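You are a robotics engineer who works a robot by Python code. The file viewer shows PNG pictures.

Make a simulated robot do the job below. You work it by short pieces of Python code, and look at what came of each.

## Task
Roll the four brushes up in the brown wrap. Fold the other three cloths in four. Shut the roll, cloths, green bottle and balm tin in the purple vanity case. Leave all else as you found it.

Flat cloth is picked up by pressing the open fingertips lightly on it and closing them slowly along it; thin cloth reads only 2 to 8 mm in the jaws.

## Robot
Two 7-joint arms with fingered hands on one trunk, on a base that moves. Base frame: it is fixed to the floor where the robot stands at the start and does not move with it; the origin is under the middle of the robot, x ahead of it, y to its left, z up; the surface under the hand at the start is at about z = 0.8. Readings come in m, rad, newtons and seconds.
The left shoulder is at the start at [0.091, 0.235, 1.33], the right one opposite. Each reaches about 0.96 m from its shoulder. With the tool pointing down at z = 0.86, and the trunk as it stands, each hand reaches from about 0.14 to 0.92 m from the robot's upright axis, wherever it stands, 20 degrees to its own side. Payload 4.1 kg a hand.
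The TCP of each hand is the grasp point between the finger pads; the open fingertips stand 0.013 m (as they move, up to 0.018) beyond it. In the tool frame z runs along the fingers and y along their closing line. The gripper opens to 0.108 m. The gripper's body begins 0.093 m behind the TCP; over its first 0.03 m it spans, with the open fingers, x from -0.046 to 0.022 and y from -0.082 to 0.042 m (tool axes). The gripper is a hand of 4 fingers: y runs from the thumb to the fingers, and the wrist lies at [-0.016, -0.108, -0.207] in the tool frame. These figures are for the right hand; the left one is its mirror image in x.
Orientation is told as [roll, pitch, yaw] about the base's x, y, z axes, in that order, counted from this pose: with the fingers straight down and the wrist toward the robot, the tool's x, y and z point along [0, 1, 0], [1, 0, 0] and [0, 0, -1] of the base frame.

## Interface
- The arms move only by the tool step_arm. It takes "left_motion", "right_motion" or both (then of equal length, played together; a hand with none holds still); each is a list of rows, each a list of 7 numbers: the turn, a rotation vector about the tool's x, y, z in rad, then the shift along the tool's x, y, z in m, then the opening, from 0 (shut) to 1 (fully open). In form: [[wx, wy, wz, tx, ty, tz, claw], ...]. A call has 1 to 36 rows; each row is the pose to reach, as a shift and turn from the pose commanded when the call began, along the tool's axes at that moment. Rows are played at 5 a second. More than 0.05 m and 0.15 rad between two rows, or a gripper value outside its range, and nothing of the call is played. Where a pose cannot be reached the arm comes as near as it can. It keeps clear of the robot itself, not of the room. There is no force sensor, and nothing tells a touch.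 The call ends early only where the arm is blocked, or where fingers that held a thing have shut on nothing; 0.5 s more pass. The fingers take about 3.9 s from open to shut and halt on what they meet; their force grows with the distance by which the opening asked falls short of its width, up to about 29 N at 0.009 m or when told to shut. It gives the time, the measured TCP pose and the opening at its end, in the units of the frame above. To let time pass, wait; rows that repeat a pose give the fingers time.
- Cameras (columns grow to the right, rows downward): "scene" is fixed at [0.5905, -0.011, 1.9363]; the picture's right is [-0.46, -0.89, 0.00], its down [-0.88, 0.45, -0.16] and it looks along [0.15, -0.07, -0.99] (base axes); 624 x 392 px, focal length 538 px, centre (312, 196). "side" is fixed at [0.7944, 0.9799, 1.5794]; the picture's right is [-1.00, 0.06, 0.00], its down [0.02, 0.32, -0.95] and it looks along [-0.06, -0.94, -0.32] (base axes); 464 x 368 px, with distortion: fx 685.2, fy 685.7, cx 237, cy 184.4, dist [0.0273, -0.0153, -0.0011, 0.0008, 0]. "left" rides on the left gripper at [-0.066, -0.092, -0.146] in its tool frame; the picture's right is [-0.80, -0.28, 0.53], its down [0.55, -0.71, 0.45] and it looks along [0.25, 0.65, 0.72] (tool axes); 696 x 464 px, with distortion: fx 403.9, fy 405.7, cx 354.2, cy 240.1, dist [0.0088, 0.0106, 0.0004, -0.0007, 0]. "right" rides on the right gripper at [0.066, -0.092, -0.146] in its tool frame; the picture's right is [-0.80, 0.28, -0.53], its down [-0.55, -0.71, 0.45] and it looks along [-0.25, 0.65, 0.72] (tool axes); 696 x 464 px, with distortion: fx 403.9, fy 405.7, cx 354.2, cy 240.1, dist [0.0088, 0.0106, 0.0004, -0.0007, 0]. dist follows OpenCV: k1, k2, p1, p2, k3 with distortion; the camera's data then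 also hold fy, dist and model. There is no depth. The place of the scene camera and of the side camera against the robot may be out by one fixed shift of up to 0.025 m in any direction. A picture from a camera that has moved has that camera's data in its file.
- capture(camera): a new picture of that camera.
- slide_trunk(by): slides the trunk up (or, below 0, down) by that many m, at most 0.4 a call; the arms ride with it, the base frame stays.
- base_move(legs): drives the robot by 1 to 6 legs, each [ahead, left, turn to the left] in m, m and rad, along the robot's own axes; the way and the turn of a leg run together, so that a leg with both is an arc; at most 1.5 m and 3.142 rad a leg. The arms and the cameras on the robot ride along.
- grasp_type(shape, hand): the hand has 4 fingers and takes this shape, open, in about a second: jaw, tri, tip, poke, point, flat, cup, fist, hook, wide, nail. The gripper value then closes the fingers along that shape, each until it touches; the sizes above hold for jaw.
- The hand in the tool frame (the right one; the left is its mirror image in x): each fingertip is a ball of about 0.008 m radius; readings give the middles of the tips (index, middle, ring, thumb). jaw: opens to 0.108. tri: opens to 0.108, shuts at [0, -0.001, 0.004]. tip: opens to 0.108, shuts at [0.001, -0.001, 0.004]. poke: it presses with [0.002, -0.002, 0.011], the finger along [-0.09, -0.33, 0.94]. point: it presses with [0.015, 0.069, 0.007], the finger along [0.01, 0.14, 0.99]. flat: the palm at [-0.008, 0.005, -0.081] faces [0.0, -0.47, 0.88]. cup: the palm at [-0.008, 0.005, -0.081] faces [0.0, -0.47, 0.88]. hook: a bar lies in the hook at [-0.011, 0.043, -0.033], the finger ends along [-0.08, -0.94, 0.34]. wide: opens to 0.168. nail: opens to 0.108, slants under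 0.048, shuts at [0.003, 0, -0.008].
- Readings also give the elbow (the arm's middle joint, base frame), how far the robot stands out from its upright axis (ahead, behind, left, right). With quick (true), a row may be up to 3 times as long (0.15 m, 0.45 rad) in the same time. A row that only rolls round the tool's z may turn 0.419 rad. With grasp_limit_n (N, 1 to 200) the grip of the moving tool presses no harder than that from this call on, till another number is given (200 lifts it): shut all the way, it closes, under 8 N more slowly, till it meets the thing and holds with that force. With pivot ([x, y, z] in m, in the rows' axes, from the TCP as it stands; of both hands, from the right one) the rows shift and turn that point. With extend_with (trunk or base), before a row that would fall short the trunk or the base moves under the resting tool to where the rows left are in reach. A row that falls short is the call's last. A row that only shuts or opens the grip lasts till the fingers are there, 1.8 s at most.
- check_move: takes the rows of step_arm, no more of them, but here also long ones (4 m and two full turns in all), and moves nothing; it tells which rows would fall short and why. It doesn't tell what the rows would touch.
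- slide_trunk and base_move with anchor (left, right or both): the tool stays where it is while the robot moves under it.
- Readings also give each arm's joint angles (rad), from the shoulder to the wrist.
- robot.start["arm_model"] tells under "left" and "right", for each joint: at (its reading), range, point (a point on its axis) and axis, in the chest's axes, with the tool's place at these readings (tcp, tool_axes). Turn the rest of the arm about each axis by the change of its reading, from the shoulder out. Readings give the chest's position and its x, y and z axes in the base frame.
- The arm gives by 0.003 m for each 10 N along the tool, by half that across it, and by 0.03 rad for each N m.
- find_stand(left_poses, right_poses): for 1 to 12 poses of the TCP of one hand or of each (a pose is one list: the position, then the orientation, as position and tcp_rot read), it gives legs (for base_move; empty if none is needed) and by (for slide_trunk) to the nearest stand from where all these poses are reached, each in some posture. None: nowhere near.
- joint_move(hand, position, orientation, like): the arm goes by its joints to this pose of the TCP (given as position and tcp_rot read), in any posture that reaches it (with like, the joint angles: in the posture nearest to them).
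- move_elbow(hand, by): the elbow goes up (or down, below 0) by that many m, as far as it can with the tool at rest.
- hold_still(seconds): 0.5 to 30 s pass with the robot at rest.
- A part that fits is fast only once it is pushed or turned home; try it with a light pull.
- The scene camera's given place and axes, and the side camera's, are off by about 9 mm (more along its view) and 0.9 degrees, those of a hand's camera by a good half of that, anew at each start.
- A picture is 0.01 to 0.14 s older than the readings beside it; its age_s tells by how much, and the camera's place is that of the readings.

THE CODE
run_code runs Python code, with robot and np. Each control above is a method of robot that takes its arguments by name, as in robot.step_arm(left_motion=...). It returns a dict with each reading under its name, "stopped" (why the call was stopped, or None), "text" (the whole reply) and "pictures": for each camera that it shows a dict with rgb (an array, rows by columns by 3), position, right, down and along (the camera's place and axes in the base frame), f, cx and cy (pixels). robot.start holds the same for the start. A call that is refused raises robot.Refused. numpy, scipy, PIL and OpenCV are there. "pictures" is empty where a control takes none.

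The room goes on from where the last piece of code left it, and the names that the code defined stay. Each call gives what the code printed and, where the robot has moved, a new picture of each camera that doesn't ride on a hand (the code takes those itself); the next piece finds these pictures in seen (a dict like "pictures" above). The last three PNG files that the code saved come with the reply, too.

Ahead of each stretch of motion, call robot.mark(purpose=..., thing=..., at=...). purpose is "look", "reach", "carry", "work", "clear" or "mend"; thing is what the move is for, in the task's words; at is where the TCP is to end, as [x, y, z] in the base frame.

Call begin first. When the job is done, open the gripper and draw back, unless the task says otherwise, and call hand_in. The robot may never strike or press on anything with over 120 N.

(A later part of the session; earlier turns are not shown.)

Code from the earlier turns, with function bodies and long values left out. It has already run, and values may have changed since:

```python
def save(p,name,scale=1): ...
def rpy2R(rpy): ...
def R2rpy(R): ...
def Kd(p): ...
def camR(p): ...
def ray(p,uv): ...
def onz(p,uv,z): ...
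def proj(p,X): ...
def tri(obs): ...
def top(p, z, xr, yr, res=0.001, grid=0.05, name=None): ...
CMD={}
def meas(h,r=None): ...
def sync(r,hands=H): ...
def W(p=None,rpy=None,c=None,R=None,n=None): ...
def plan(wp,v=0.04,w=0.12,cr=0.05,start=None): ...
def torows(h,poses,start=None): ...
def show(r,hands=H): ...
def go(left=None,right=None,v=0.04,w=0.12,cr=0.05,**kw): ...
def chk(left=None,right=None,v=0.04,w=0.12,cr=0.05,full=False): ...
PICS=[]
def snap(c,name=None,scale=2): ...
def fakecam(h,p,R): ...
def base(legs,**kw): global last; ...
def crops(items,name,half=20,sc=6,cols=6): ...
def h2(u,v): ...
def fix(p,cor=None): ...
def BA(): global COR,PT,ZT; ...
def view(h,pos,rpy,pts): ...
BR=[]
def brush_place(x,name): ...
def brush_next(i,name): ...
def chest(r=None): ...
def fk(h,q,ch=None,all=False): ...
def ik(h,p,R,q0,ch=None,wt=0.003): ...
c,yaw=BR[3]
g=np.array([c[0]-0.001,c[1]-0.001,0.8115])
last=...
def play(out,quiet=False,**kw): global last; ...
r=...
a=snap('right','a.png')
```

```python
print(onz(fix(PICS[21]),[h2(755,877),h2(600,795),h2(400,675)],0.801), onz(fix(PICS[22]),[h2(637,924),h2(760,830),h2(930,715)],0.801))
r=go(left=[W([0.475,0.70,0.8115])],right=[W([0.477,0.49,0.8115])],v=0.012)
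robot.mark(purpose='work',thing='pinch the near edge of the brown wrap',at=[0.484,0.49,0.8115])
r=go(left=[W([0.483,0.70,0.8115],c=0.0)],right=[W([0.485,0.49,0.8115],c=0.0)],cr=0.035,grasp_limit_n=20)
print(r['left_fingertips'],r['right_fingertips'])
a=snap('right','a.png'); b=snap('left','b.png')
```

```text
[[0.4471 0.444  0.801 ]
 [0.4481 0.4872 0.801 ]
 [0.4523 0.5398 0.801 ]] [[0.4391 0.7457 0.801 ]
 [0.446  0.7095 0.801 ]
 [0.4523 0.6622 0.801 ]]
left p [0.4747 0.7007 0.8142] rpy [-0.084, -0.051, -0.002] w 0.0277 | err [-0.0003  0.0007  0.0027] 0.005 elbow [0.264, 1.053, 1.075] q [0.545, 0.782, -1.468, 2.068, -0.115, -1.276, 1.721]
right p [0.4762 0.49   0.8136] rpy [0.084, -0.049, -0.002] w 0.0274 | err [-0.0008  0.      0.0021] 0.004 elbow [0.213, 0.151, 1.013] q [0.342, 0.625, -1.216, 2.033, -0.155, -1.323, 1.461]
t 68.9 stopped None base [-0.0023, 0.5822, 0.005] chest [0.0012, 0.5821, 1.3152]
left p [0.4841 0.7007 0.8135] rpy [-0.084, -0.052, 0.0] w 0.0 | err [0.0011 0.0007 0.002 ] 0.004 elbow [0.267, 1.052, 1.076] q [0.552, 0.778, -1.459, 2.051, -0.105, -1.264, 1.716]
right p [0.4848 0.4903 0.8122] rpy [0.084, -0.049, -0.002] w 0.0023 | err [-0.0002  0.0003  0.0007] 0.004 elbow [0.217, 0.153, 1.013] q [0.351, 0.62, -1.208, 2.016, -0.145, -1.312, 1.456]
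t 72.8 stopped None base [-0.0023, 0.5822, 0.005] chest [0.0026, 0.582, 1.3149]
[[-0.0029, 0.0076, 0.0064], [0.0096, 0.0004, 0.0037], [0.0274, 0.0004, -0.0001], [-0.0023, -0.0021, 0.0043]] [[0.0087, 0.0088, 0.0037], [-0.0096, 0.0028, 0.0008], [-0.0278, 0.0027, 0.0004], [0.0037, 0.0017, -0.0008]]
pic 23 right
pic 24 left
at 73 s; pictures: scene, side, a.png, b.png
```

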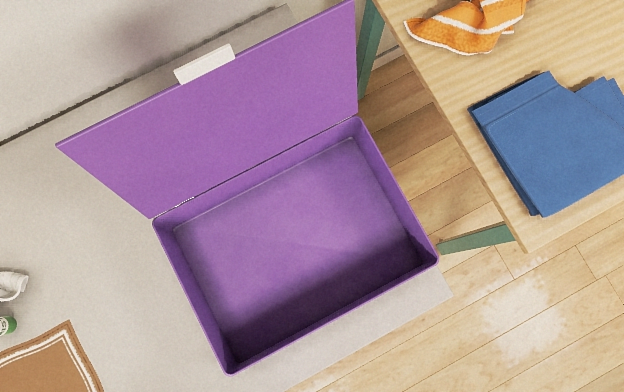

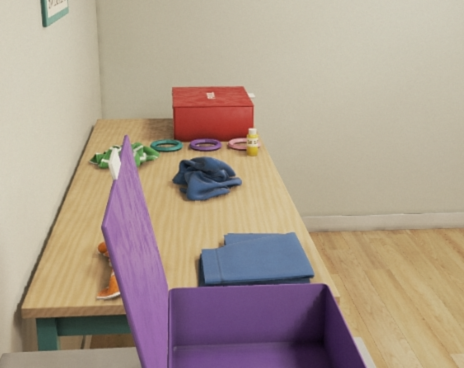

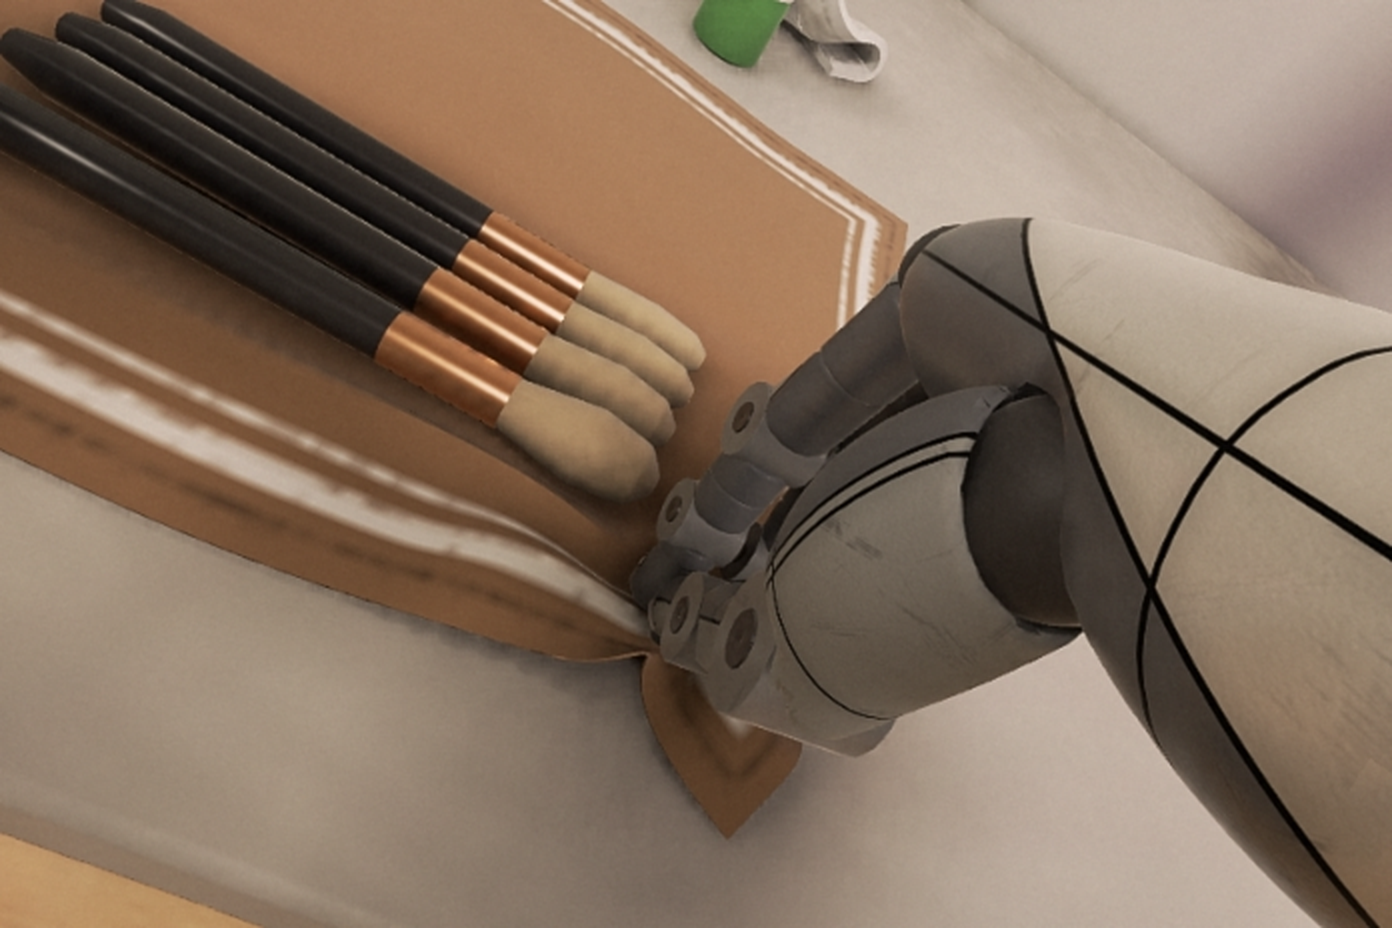

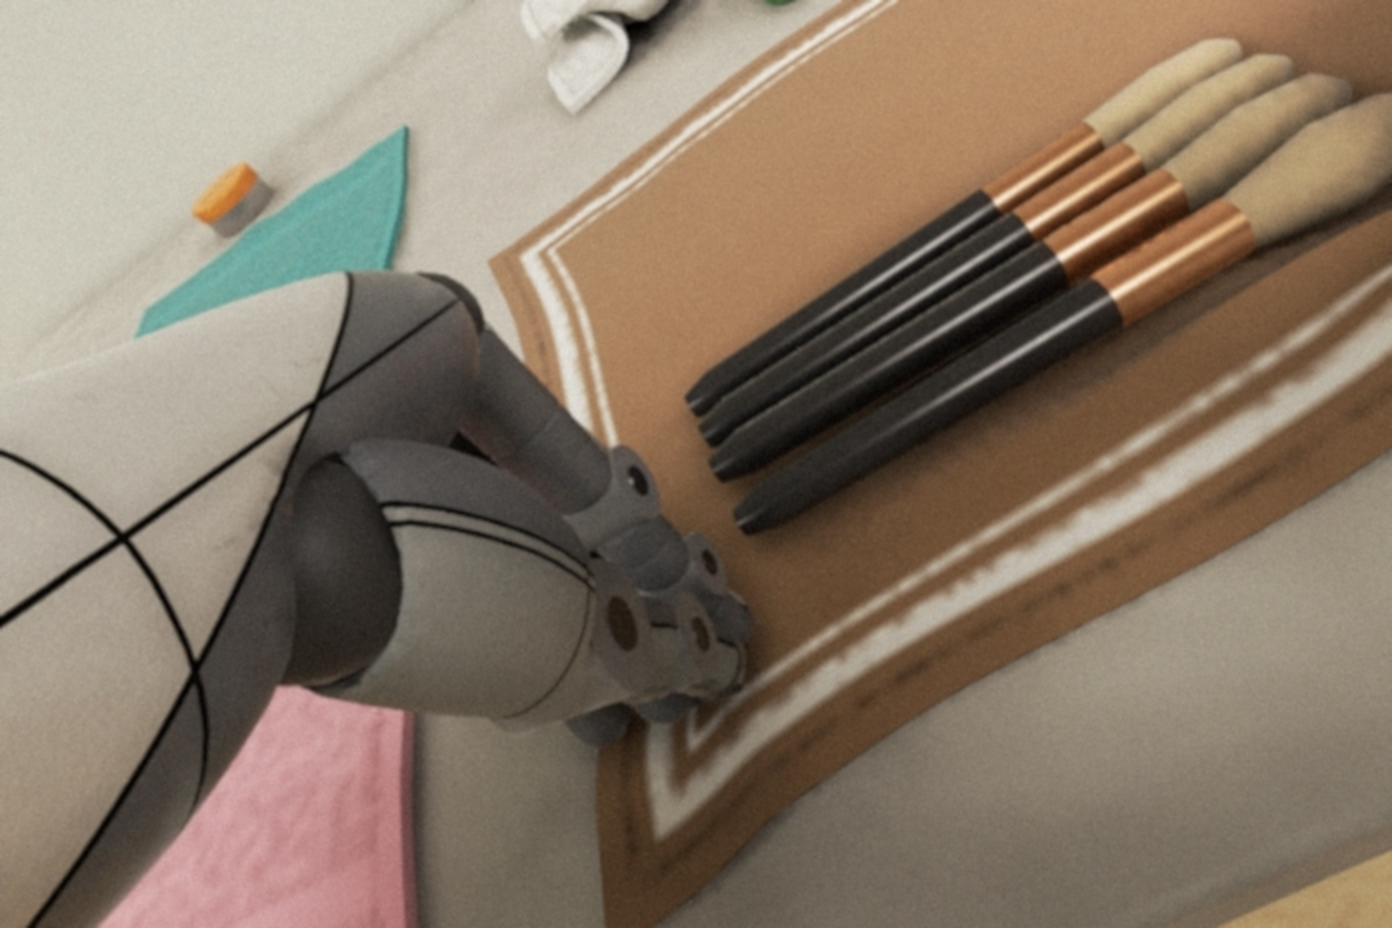

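```python
robot.mark(purpose='mend',thing='left pinch on the brown wrap',at=[0.48,0.70,0.811])
r=go(left=[W([0.481,0.70,0.823],c=0.05,n=2),W([0.479,0.70,0.823],[-0.08,-0.11,0],c=0.29),W([0.479,0.70,0.8115],n=3)])
print(r['left_fingertips'])
b=snap('left','a.png')
```

```text
left p [0.4793 0.7006 0.8153] rpy [-0.082, -0.105, -0.002] w 0.0338 | err [0.0003 0.0006 0.0038] 0.006 elbow [0.26, 1.053, 1.071] q [0.531, 0.777, -1.475, 2.054, -0.192, -1.272, 1.74]
t 75.8 stopped None base [-0.0023, 0.5822, 0.005] chest [0.0017, 0.5821, 1.3149]
[[-0.0085, 0.0234, 0.0046], [0.0098, 0.0225, 0.0036], [0.0281, 0.0235, -0.0005], [0.0011, -0.0247, 0.0017]]
pic 25 left
at 76 s; pictures: scene, side, a.png
```

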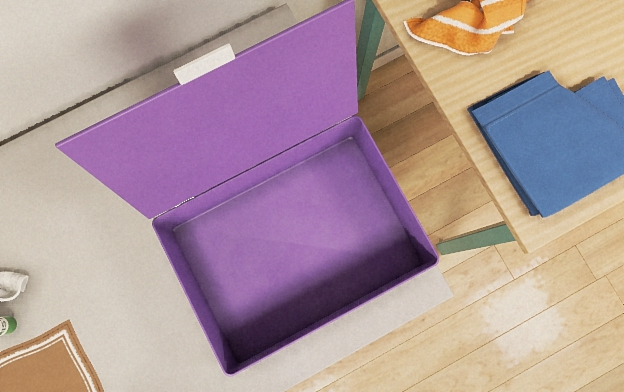

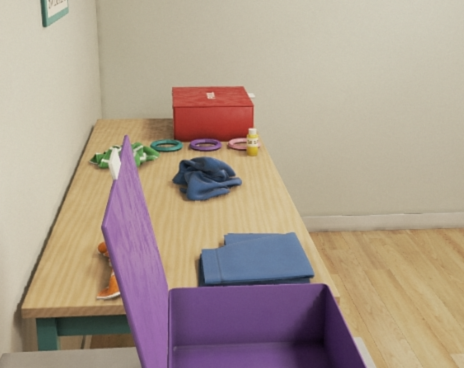

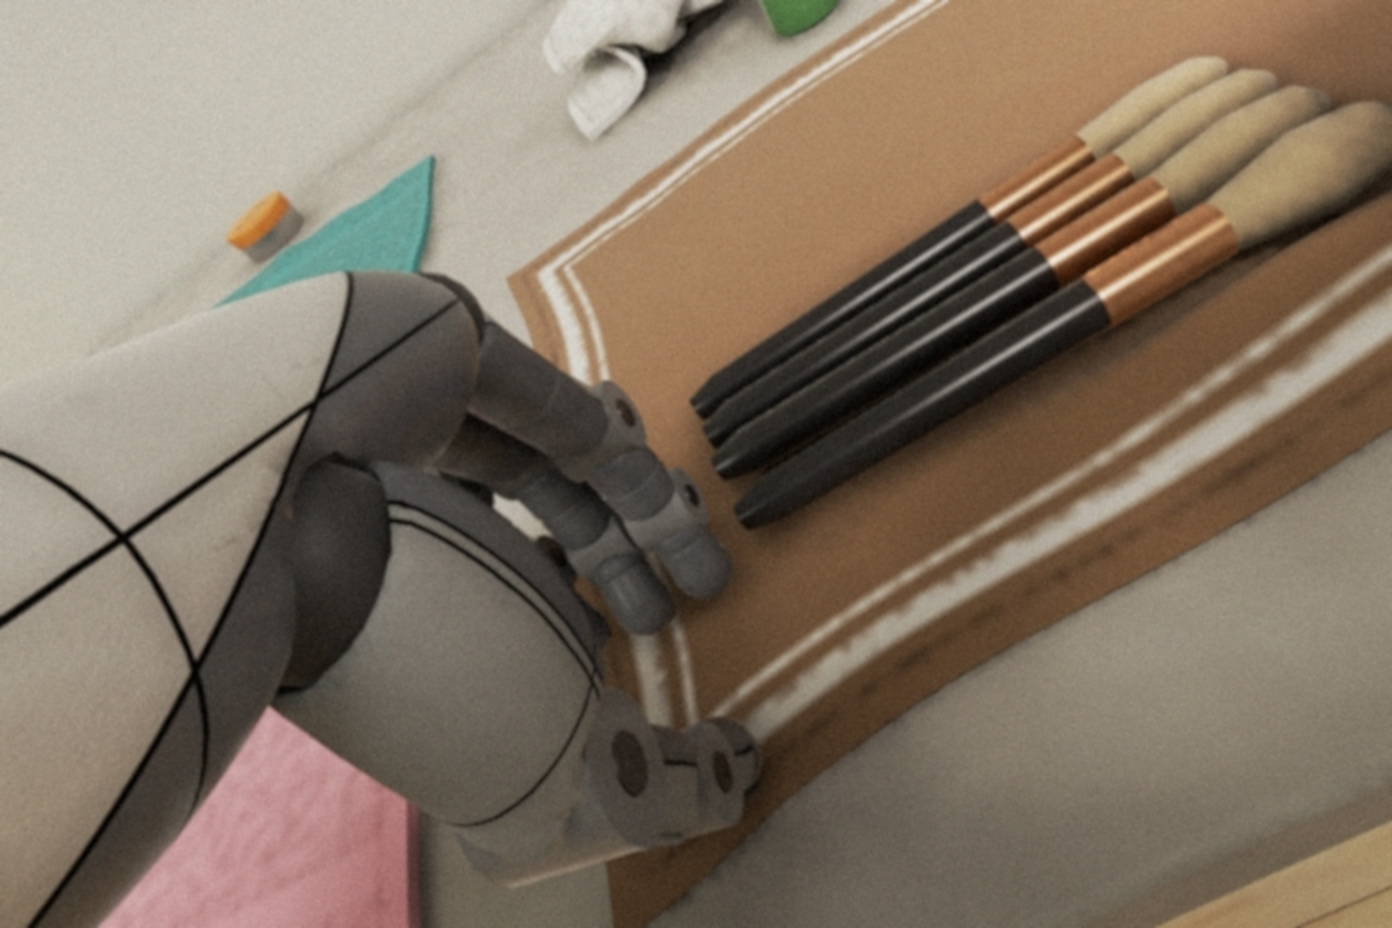

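```python
r=go(left=[W([0.486,0.70,0.811],c=0.0)],cr=0.035,grasp_limit_n=20)
print(r['left_fingertips'],r['right_width'])
b=snap('left','a.png')
```

```text
left p [0.4863 0.7002 0.8123] rpy [-0.08, -0.113, 0.0] w 0.0034 | err [0.0003 0.0002 0.0013] 0.003 elbow [0.261, 1.05, 1.0699] q [0.532, 0.77, -1.47, 2.03, -0.195, -1.258, 1.74]
t 79.3 stopped None base [-0.0023, 0.5822, 0.005] chest [0.0021, 0.582, 1.3148]
[[-0.0102, 0.0068, 0.0038], [0.0102, 0.0079, 0.0017], [0.027, 0.0044, 0.0004], [-0.0017, -0.003, 0.0006]] 0.0
pic 26 left
at 79 s; pictures: scene, side, a.png
```

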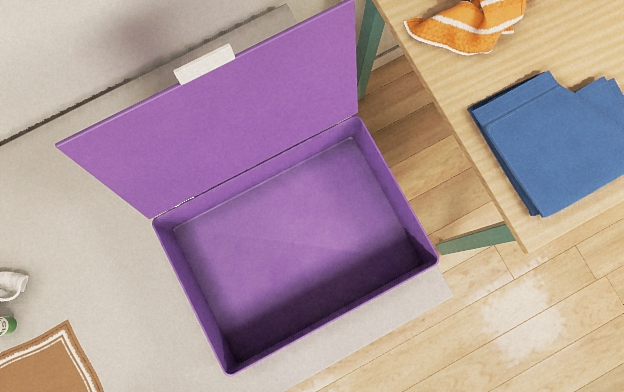

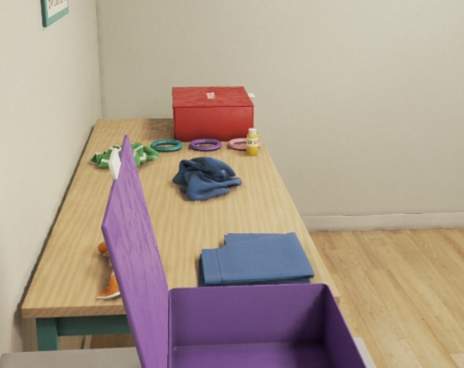

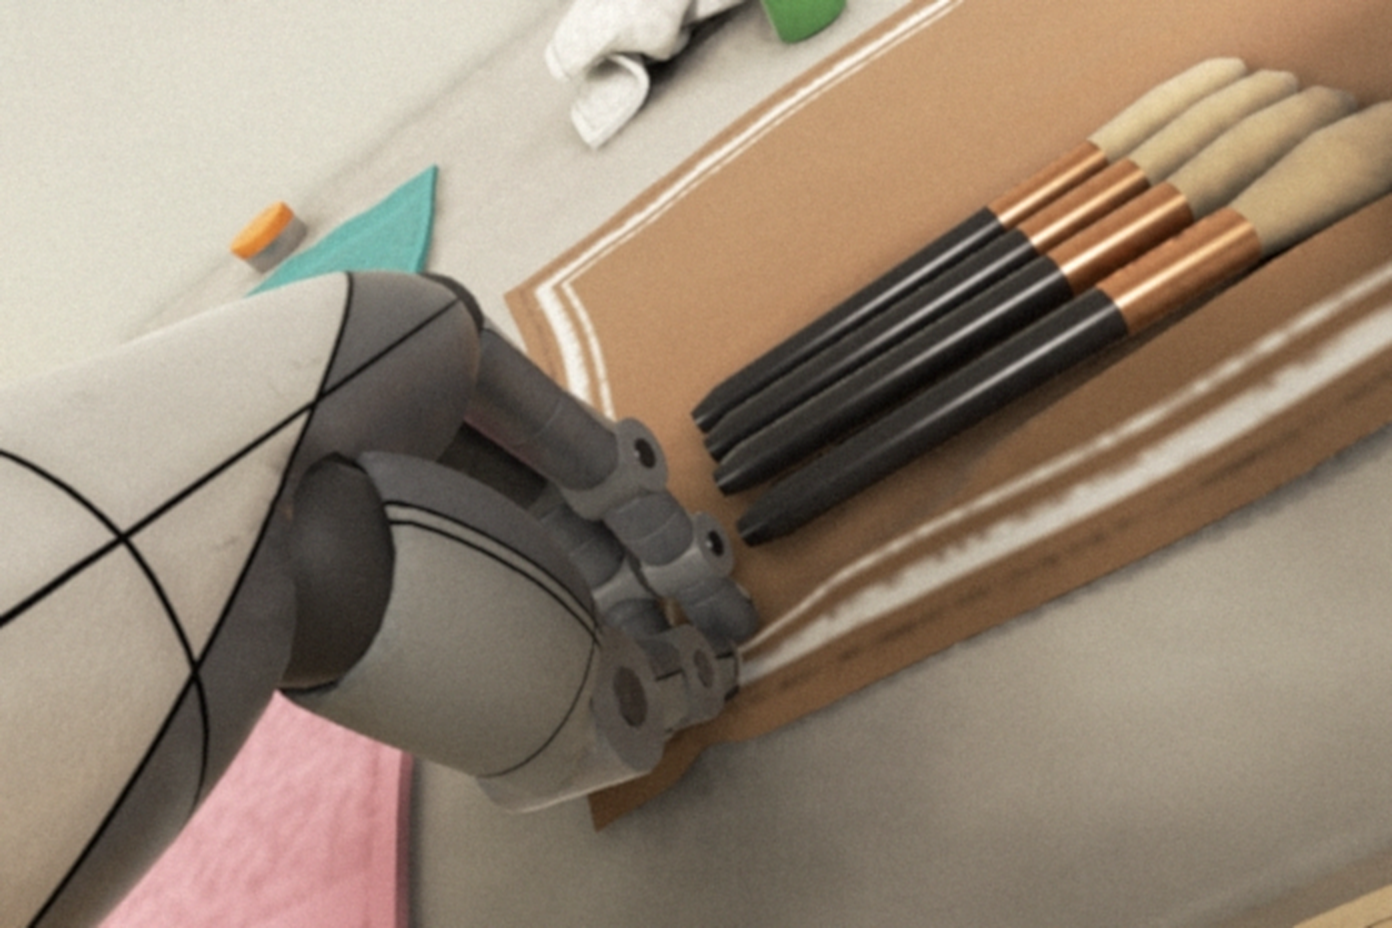

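```python
robot.mark(purpose='work',thing='fold the brown wrap over the brushes',at=[0.60,0.49,0.83])
r=go(left=[W([0.490,0.70,0.828],n=3),W([0.515,0.70,0.853],[-0.08,0.15,0],n=4)],right=[W([0.490,0.49,0.828]),W([0.515,0.49,0.853],[0.08,0.15,0])])
print(r['left_fingertips'],r['right_fingertips'])
a=snap('right','a.png'); b=snap('left','b.png')
```

```text
left p [0.5158 0.7014 0.8529] rpy [-0.082, 0.15, -0.002] w 0.0011 | err [ 0.0008  0.0014 -0.0001] 0.003 elbow [0.317, 1.05, 1.12] q [0.723, 0.808, -1.379, 2.089, 0.335, -1.295, 1.599]
right p [0.5153 0.4896 0.8529] rpy [0.08, 0.154, -0.002] w 0.0 | err [ 0.0003 -0.0004 -0.0001] 0.004 elbow [0.275, 0.159, 1.042] q [0.508, 0.627, -1.1, 2.054, 0.264, -1.456, 1.354]
t 81.2 stopped None base [-0.0023, 0.5822, 0.005] chest [0.0039, 0.5822, 1.3147]
[[-0.0088, 0.0077, 0.0033], [0.0097, 0.0075, 0.0037], [0.0267, 0.0032, -0.0005], [-0.0022, -0.0025, 0.0008]] [[0.0112, 0.0069, 0.0049], [-0.0098, 0.0014, 0.0019], [-0.0279, 0.0038, 0.0002], [0.0025, 0.0003, -0.0009]]
pic 27 right
pic 28 left
at 81 s; pictures: scene, side, a.png, b.png
```

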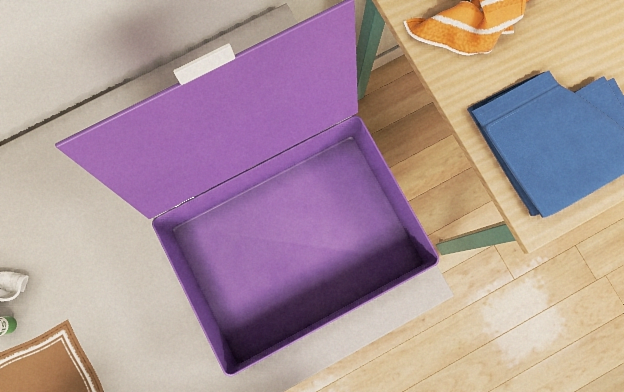

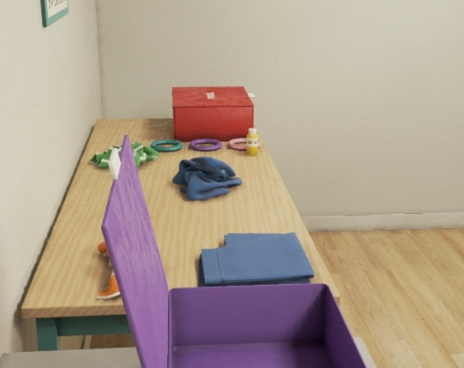

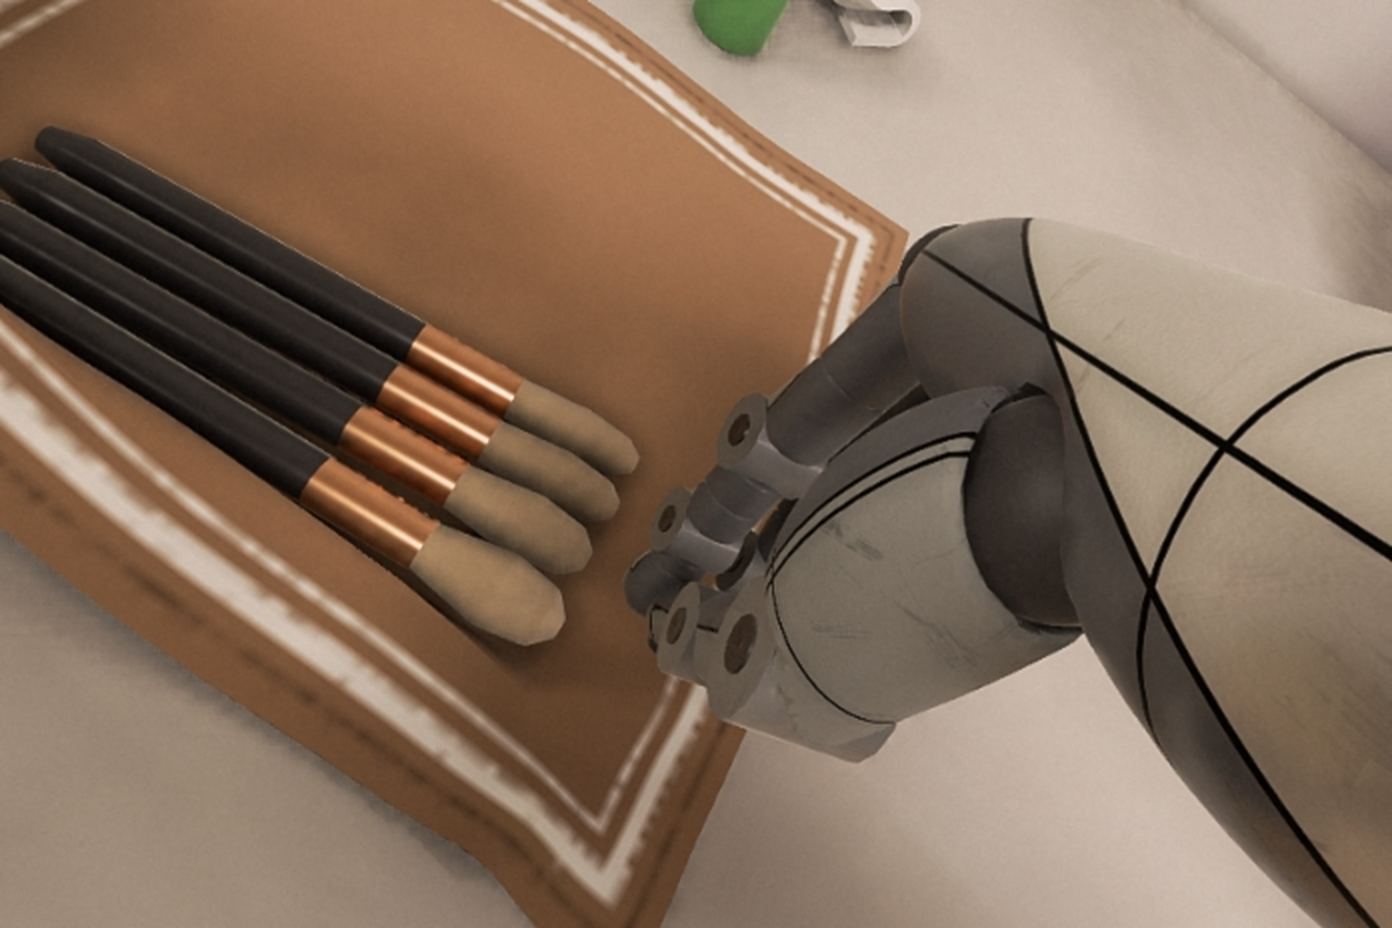

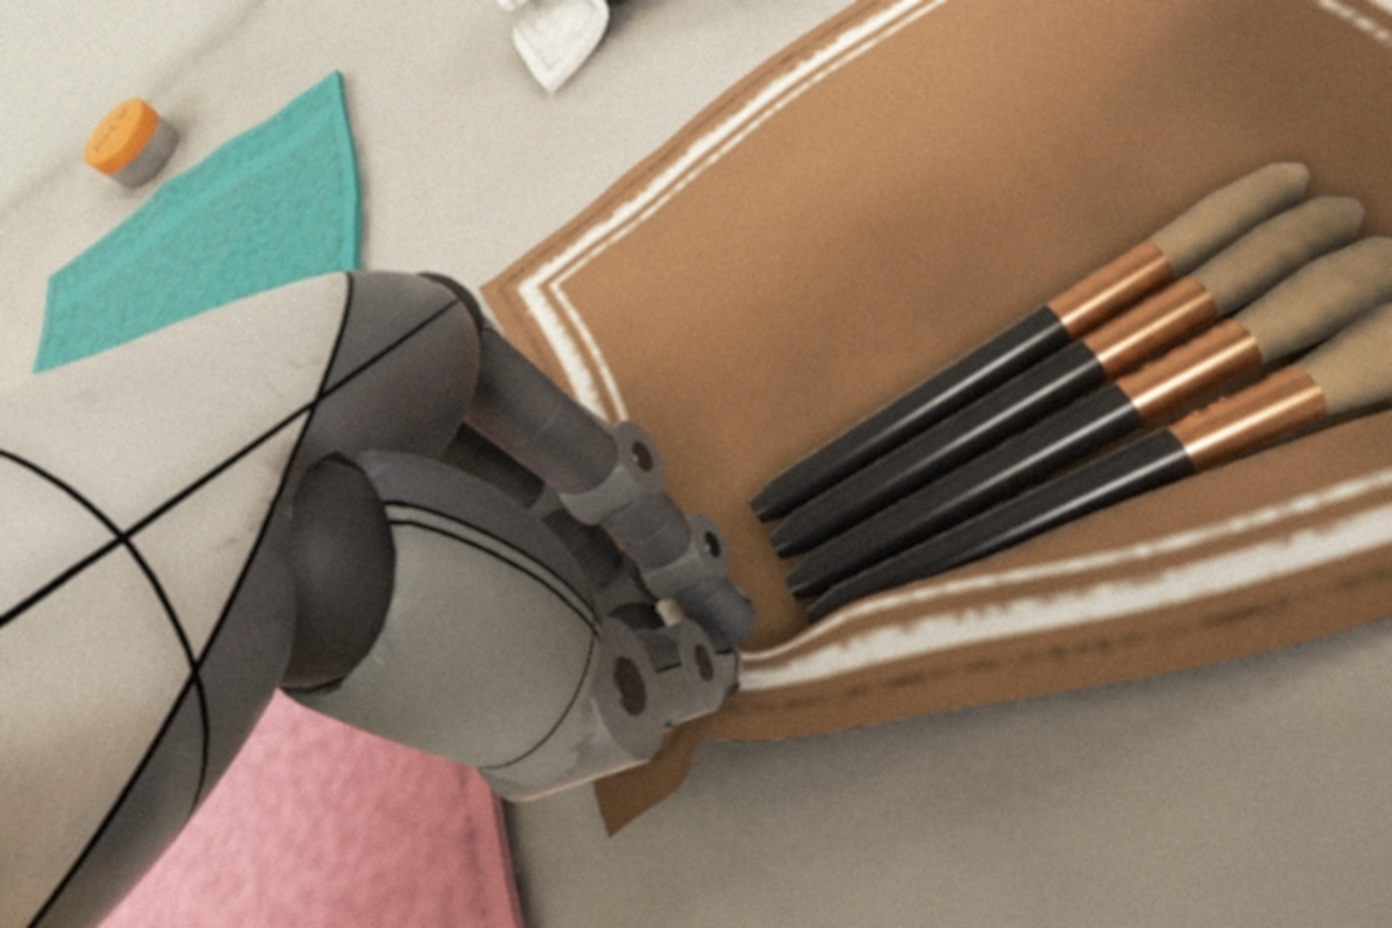

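```python
top(fix(PICS[27]),0.8015,(0.42,0.66),(0.40,0.70),name='a.png',grid=0.02,res=0.0003)
print(tri([(fix(PICS[27]),h2(40,140)),(fix(PICS[28]),h2(757,512))]))
```

```text
(array([0.5626, 0.6812, 0.812 ]), [0.0002820276781576277, 0.00028202767815742216])
at 81 s; pictures: a.png
```

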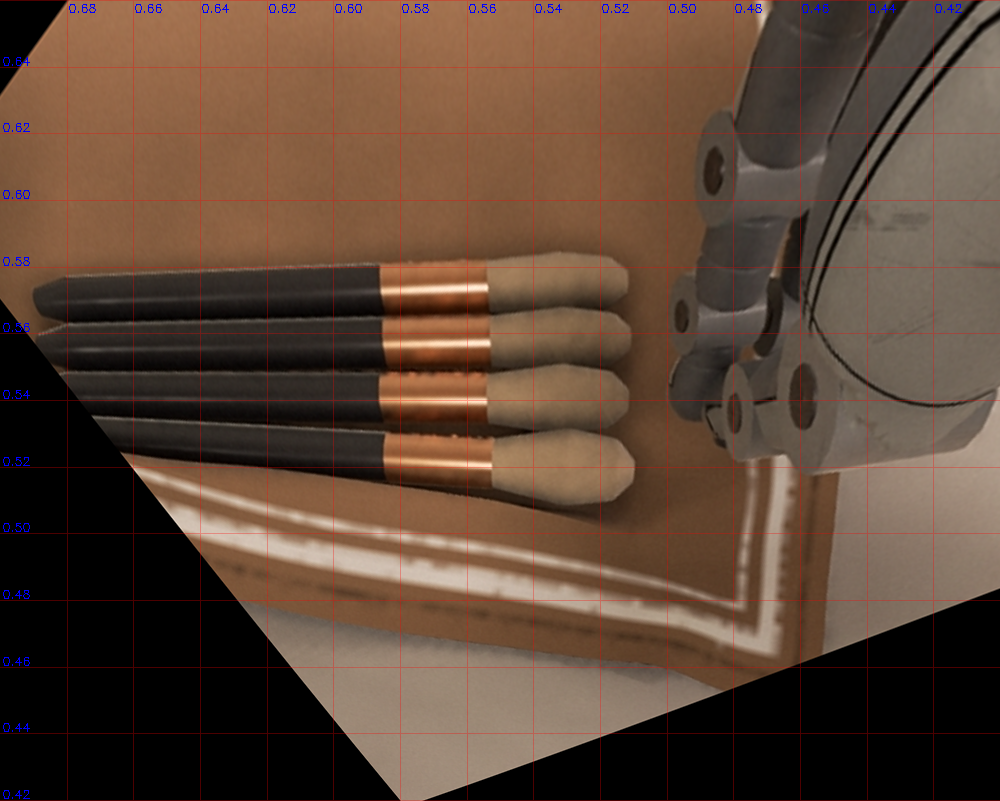

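```python
robot.mark(purpose='mend',thing='right pinch on the brown wrap',at=[0.49,0.486,0.811])
r=go(right=[W([0.490,0.486,0.83],[0.08,-0.11,0],c=0.33),W([0.490,0.486,0.812],n=3)])
a=snap('right','a.png',1)
r=go(right=[W([0.497,0.486,0.811],c=0.0)],cr=0.035,grasp_limit_n=20)
print(r['right_fingertips'])
a=snap('right','b.png')
```

```text
right p [0.4894 0.4859 0.8155] rpy [0.079, -0.106, 0.0] w 0.035 | err [-0.0006 -0.0001  0.0035] 0.004 elbow [0.212, 0.15, 1.013] q [0.339, 0.628, -1.213, 2.007, -0.218, -1.288, 1.47]
t 83.9 stopped None base [-0.0023, 0.5822, 0.004] chest [0.002, 0.582, 1.3151]
pic 29 right
right p [0.4969 0.4858 0.8118] rpy [0.079, -0.112, 0.0] w 0.0049 | err [-0.0001 -0.0002  0.0008] 0.002 elbow [0.214, 0.152, 1.013] q [0.344, 0.623, -1.208, 1.984, -0.216, -1.269, 1.47]
t 87.1 stopped None base [-0.0023, 0.5822, 0.005] chest [0.0029, 0.5823, 1.315]
[[0.0079, 0.0085, 0.0034], [-0.0088, 0.0059, 0.003], [-0.0283, 0.0055, 0.0006], [0.003, -0.0005, -0.0015]]
pic 30 right
at 87 s; pictures: scene, side, a.png, b.png
```

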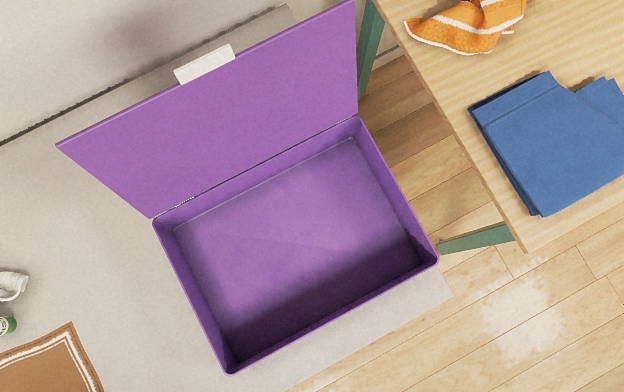

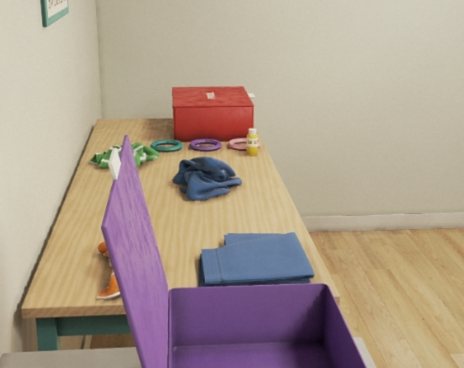

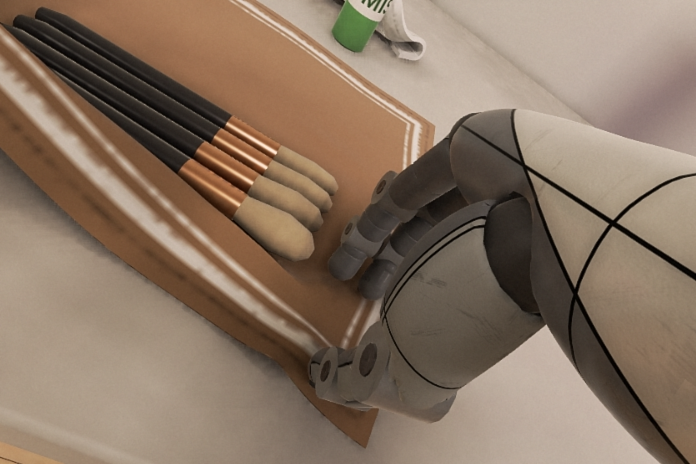

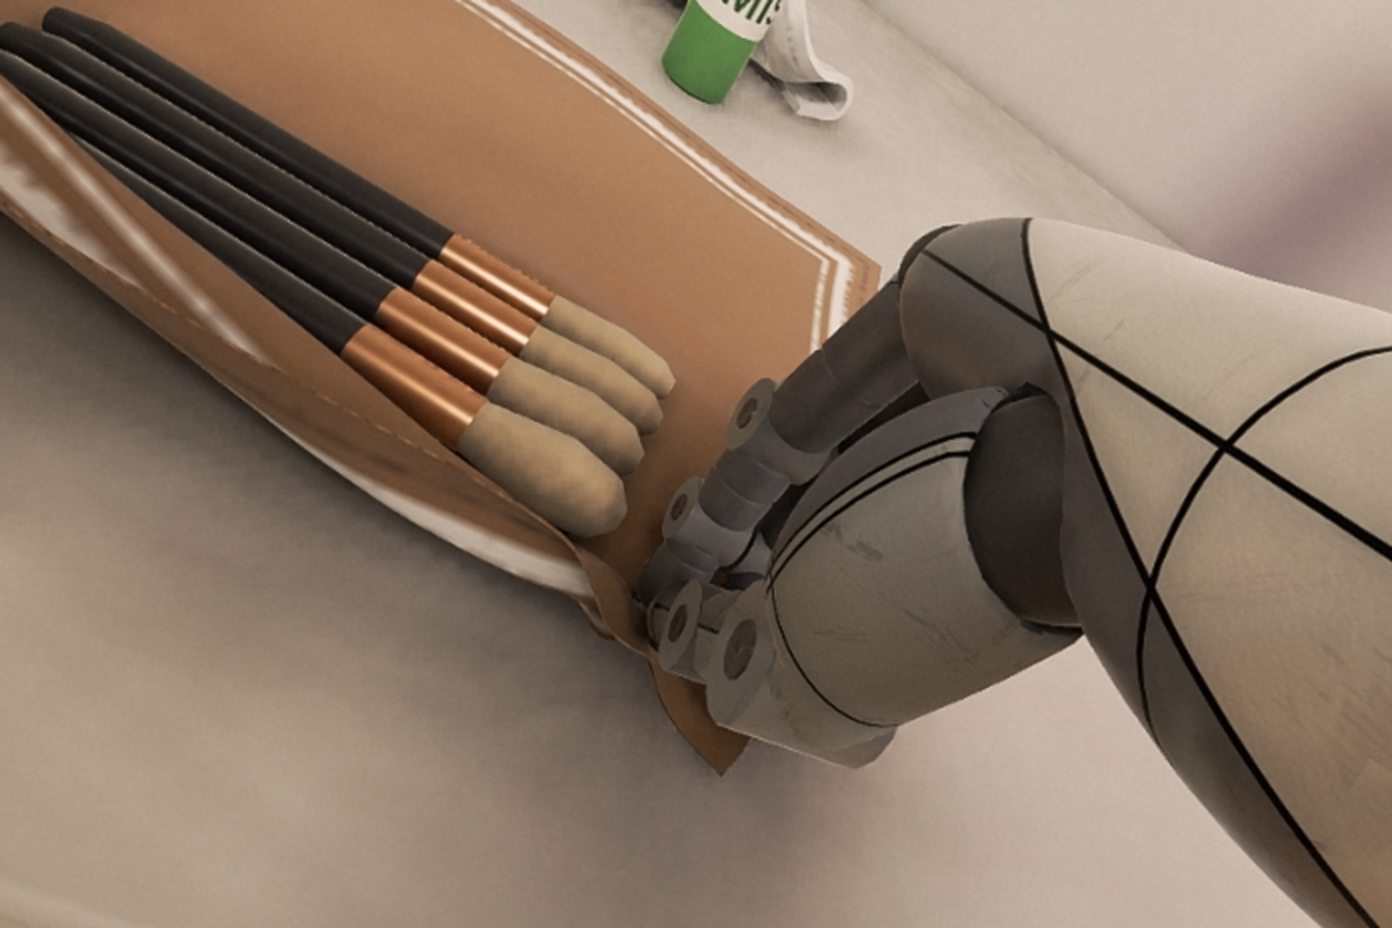

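```python
robot.mark(purpose='work',thing='fold the brown wrap over the brushes',at=[0.60,0.486,0.83])
r=go(left=[W(n=3),W([0.522,0.70,0.856],[-0.08,0.2,0],n=4),W([0.555,0.70,0.856],[-0.08,0.45,0],n=4)],
     right=[W([0.501,0.486,0.828]),W([0.522,0.486,0.854],[0.08,0.2,0]),W([0.555,0.486,0.856],[0.08,0.45,0])])
print(r['left_fingertips'],r['right_fingertips'])
a=snap('right','a.png'); b=snap('left','b.png')
```

```text
left p [0.5555 0.701  0.8561] rpy [-0.086, 0.45, -0.003] w 0.0011 | err [0.0005 0.001  0.0001] 0.005 elbow [0.368, 1.021, 1.159] q [0.899, 0.763, -1.325, 1.874, 0.873, -1.257, 1.388]
right p [0.5553 0.487  0.8561] rpy [0.085, 0.45, 0.002] w 0.0015 | err [0.0003 0.001  0.0001] 0.005 elbow [0.332, 0.184, 1.075] q [0.675, 0.586, -1.0, 1.836, 0.724, -1.506, 1.213]
t 89.8 stopped None base [-0.0023, 0.5822, 0.005] chest [0.0048, 0.5822, 1.3146]
[[-0.0088, 0.0077, 0.0033], [0.0097, 0.0075, 0.0037], [0.0267, 0.0032, -0.0005], [-0.0022, -0.0025, 0.0008]] [[0.0087, 0.0095, 0.0042], [-0.0101, 0.0052, 0.0028], [-0.0274, 0.0031, -0.0005], [0.003, 0.0006, 0.0001]]
pic 31 right
pic 32 left
at 90 s; pictures: scene, side, a.png, b.png
```

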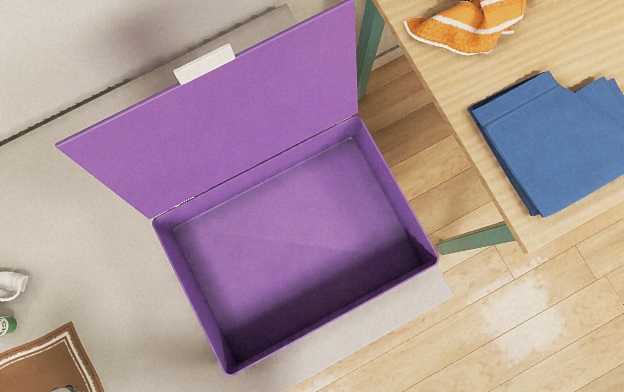

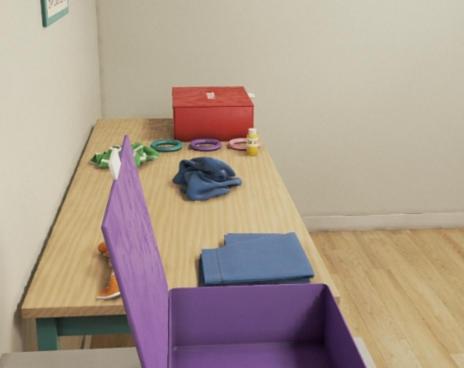

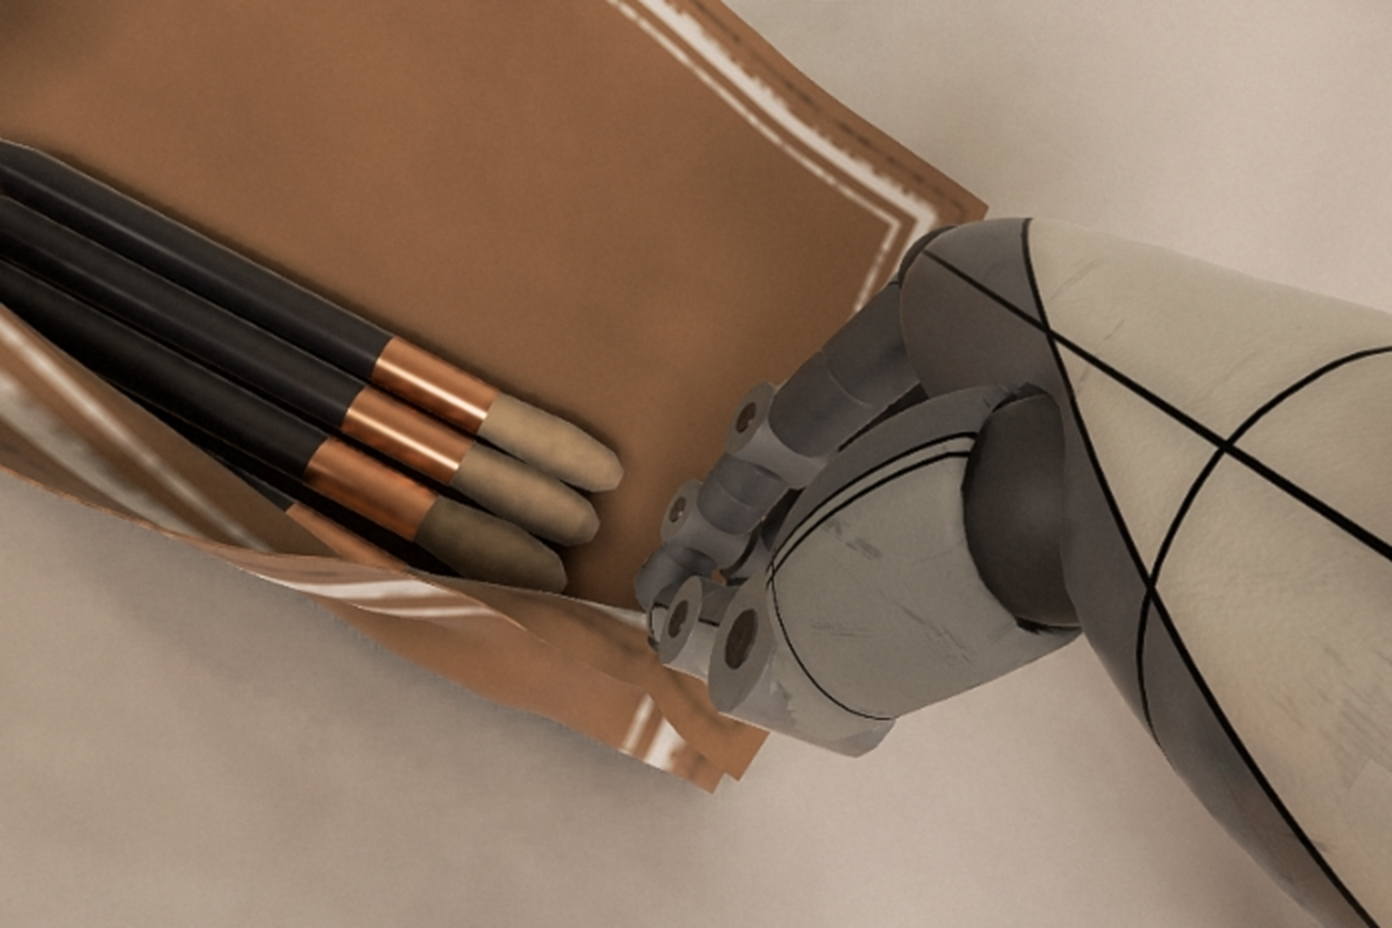

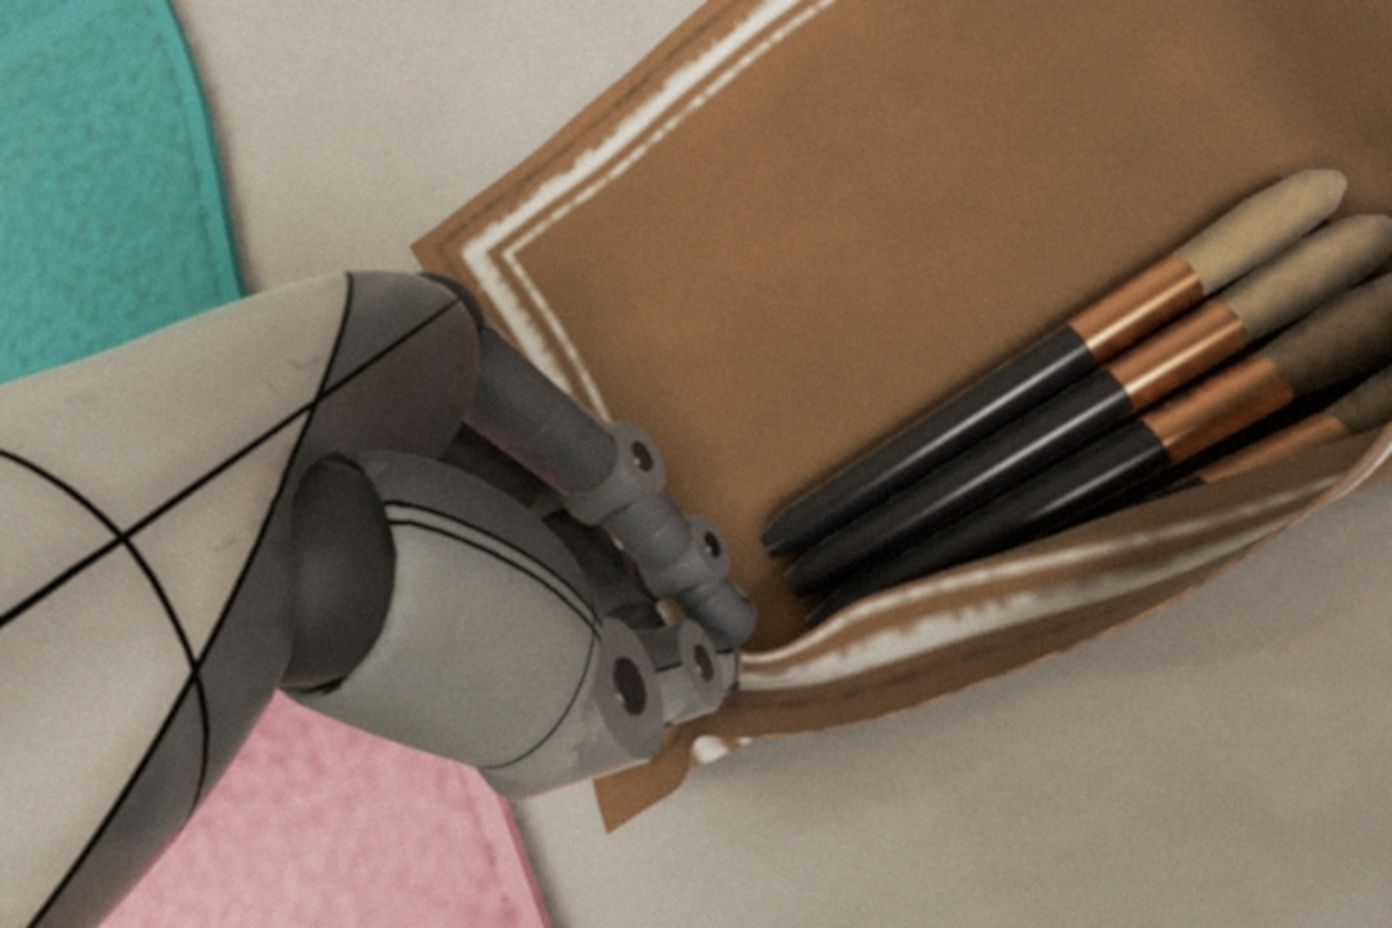

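```python
fr,fl=fix(PICS[31]),fix(PICS[32])
print('front ferrule',tri([(fr,h2(381,360)),(fl,h2(1082,342))]))
print('2nd ferrule',tri([(fr,h2(352,412)),(fl,h2(1122,390))]))
print('3rd ferrule',tri([(fr,h2(315,458)),(fl,h2(1157,440))]))
print('front head',tri([(fr,h2(622,472)),(fl,h2(1343,182))]))
print('handle end',onz(fl,h2(766,546),0.809))
print('far corners',onz(fr,h2(989,208),0.801),onz(fl,h2(410,245),0.801))
print('edge mid',tri([(fr,h2(100,508)),(fl,h2(1120,622))]))
```

```text
front ferrule (array([0.5817, 0.5834, 0.8129]), [9.976899085827837e-05, 9.976899085831038e-05])
2nd ferrule (array([0.5662, 0.5821, 0.8124]), [4.7947024743217756e-05, 4.7947024743118755e-05])
3rd ferrule (array([0.5513, 0.5828, 0.8142]), [0.00023934165659491953, 0.00023934165659469784])
front head (array([0.5864, 0.5145, 0.8122]), [0.0022967479604063435, 0.0022967479604065143])
handle end [0.5771 0.6823 0.809 ]
far corners [0.7445 0.4447 0.801 ] [0.7385 0.7474 0.801 ]
edge mid (array([0.5183, 0.6137, 0.8168]), [0.0005902820535949603, 0.0005902820535947605])
at 90 s; pictures: none, as the robot has not moved
```

```python
L=[W([0.59,0.702,0.845],[-0.08,0.62,0],n=4),W([0.622,0.702,0.828],[-0.08,0.7,0],n=4)]
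Rr=[W([0.59,0.484,0.846],[0.08,0.62,0]),W([0.625,0.484,0.829],[0.08,0.7,0])]
r=chk(left=L,right=Rr)
if 'every row' in r['text']:
    r=go(left=L,right=Rr)
    a=snap('right','a.png'); b=snap('left','b.png')
```

```text
8 rows: every row is in reach
left fingertips at the last pose, as now bent (base frame): [[0.626, 0.694, 0.82], [0.625, 0.713, 0.82], [0.623, 0.73, 0.824], [0.62, 0.701, 0.828]]
right fingertips at the last pose, as now bent (base frame): [[0.63, 0.492, 0.821], [0.626, 0.474, 0.823], [0.626, 0.456, 0.825], [0.626, 0.487, 0.829]]
left p [0.6225 0.7026 0.8277] rpy [-0.084, 0.698, -0.005] w 0.0011 | err [ 0.0005  0.0006 -0.0003] 0.004 elbow [0.411, 0.942, 1.161] q [1.014, 0.559, -1.286, 1.332, 1.265, -1.274, 0.998]
right p [0.6248 0.4845 0.8293] rpy [0.082, 0.698, 0.002] w 0.0015 | err [-0.0002  0.0005  0.0003] 0.003 elbow [0.39, 0.256, 1.104] q [0.864, 0.424, -0.97, 1.285, 1.023, -1.487, 0.923]
t 92.1 stopped None base [-0.0023, 0.5822, 0.005] chest [0.0055, 0.5821, 1.3146]
pic 33 right
pic 34 left
at 92 s; pictures: scene, side, a.png, b.png
```

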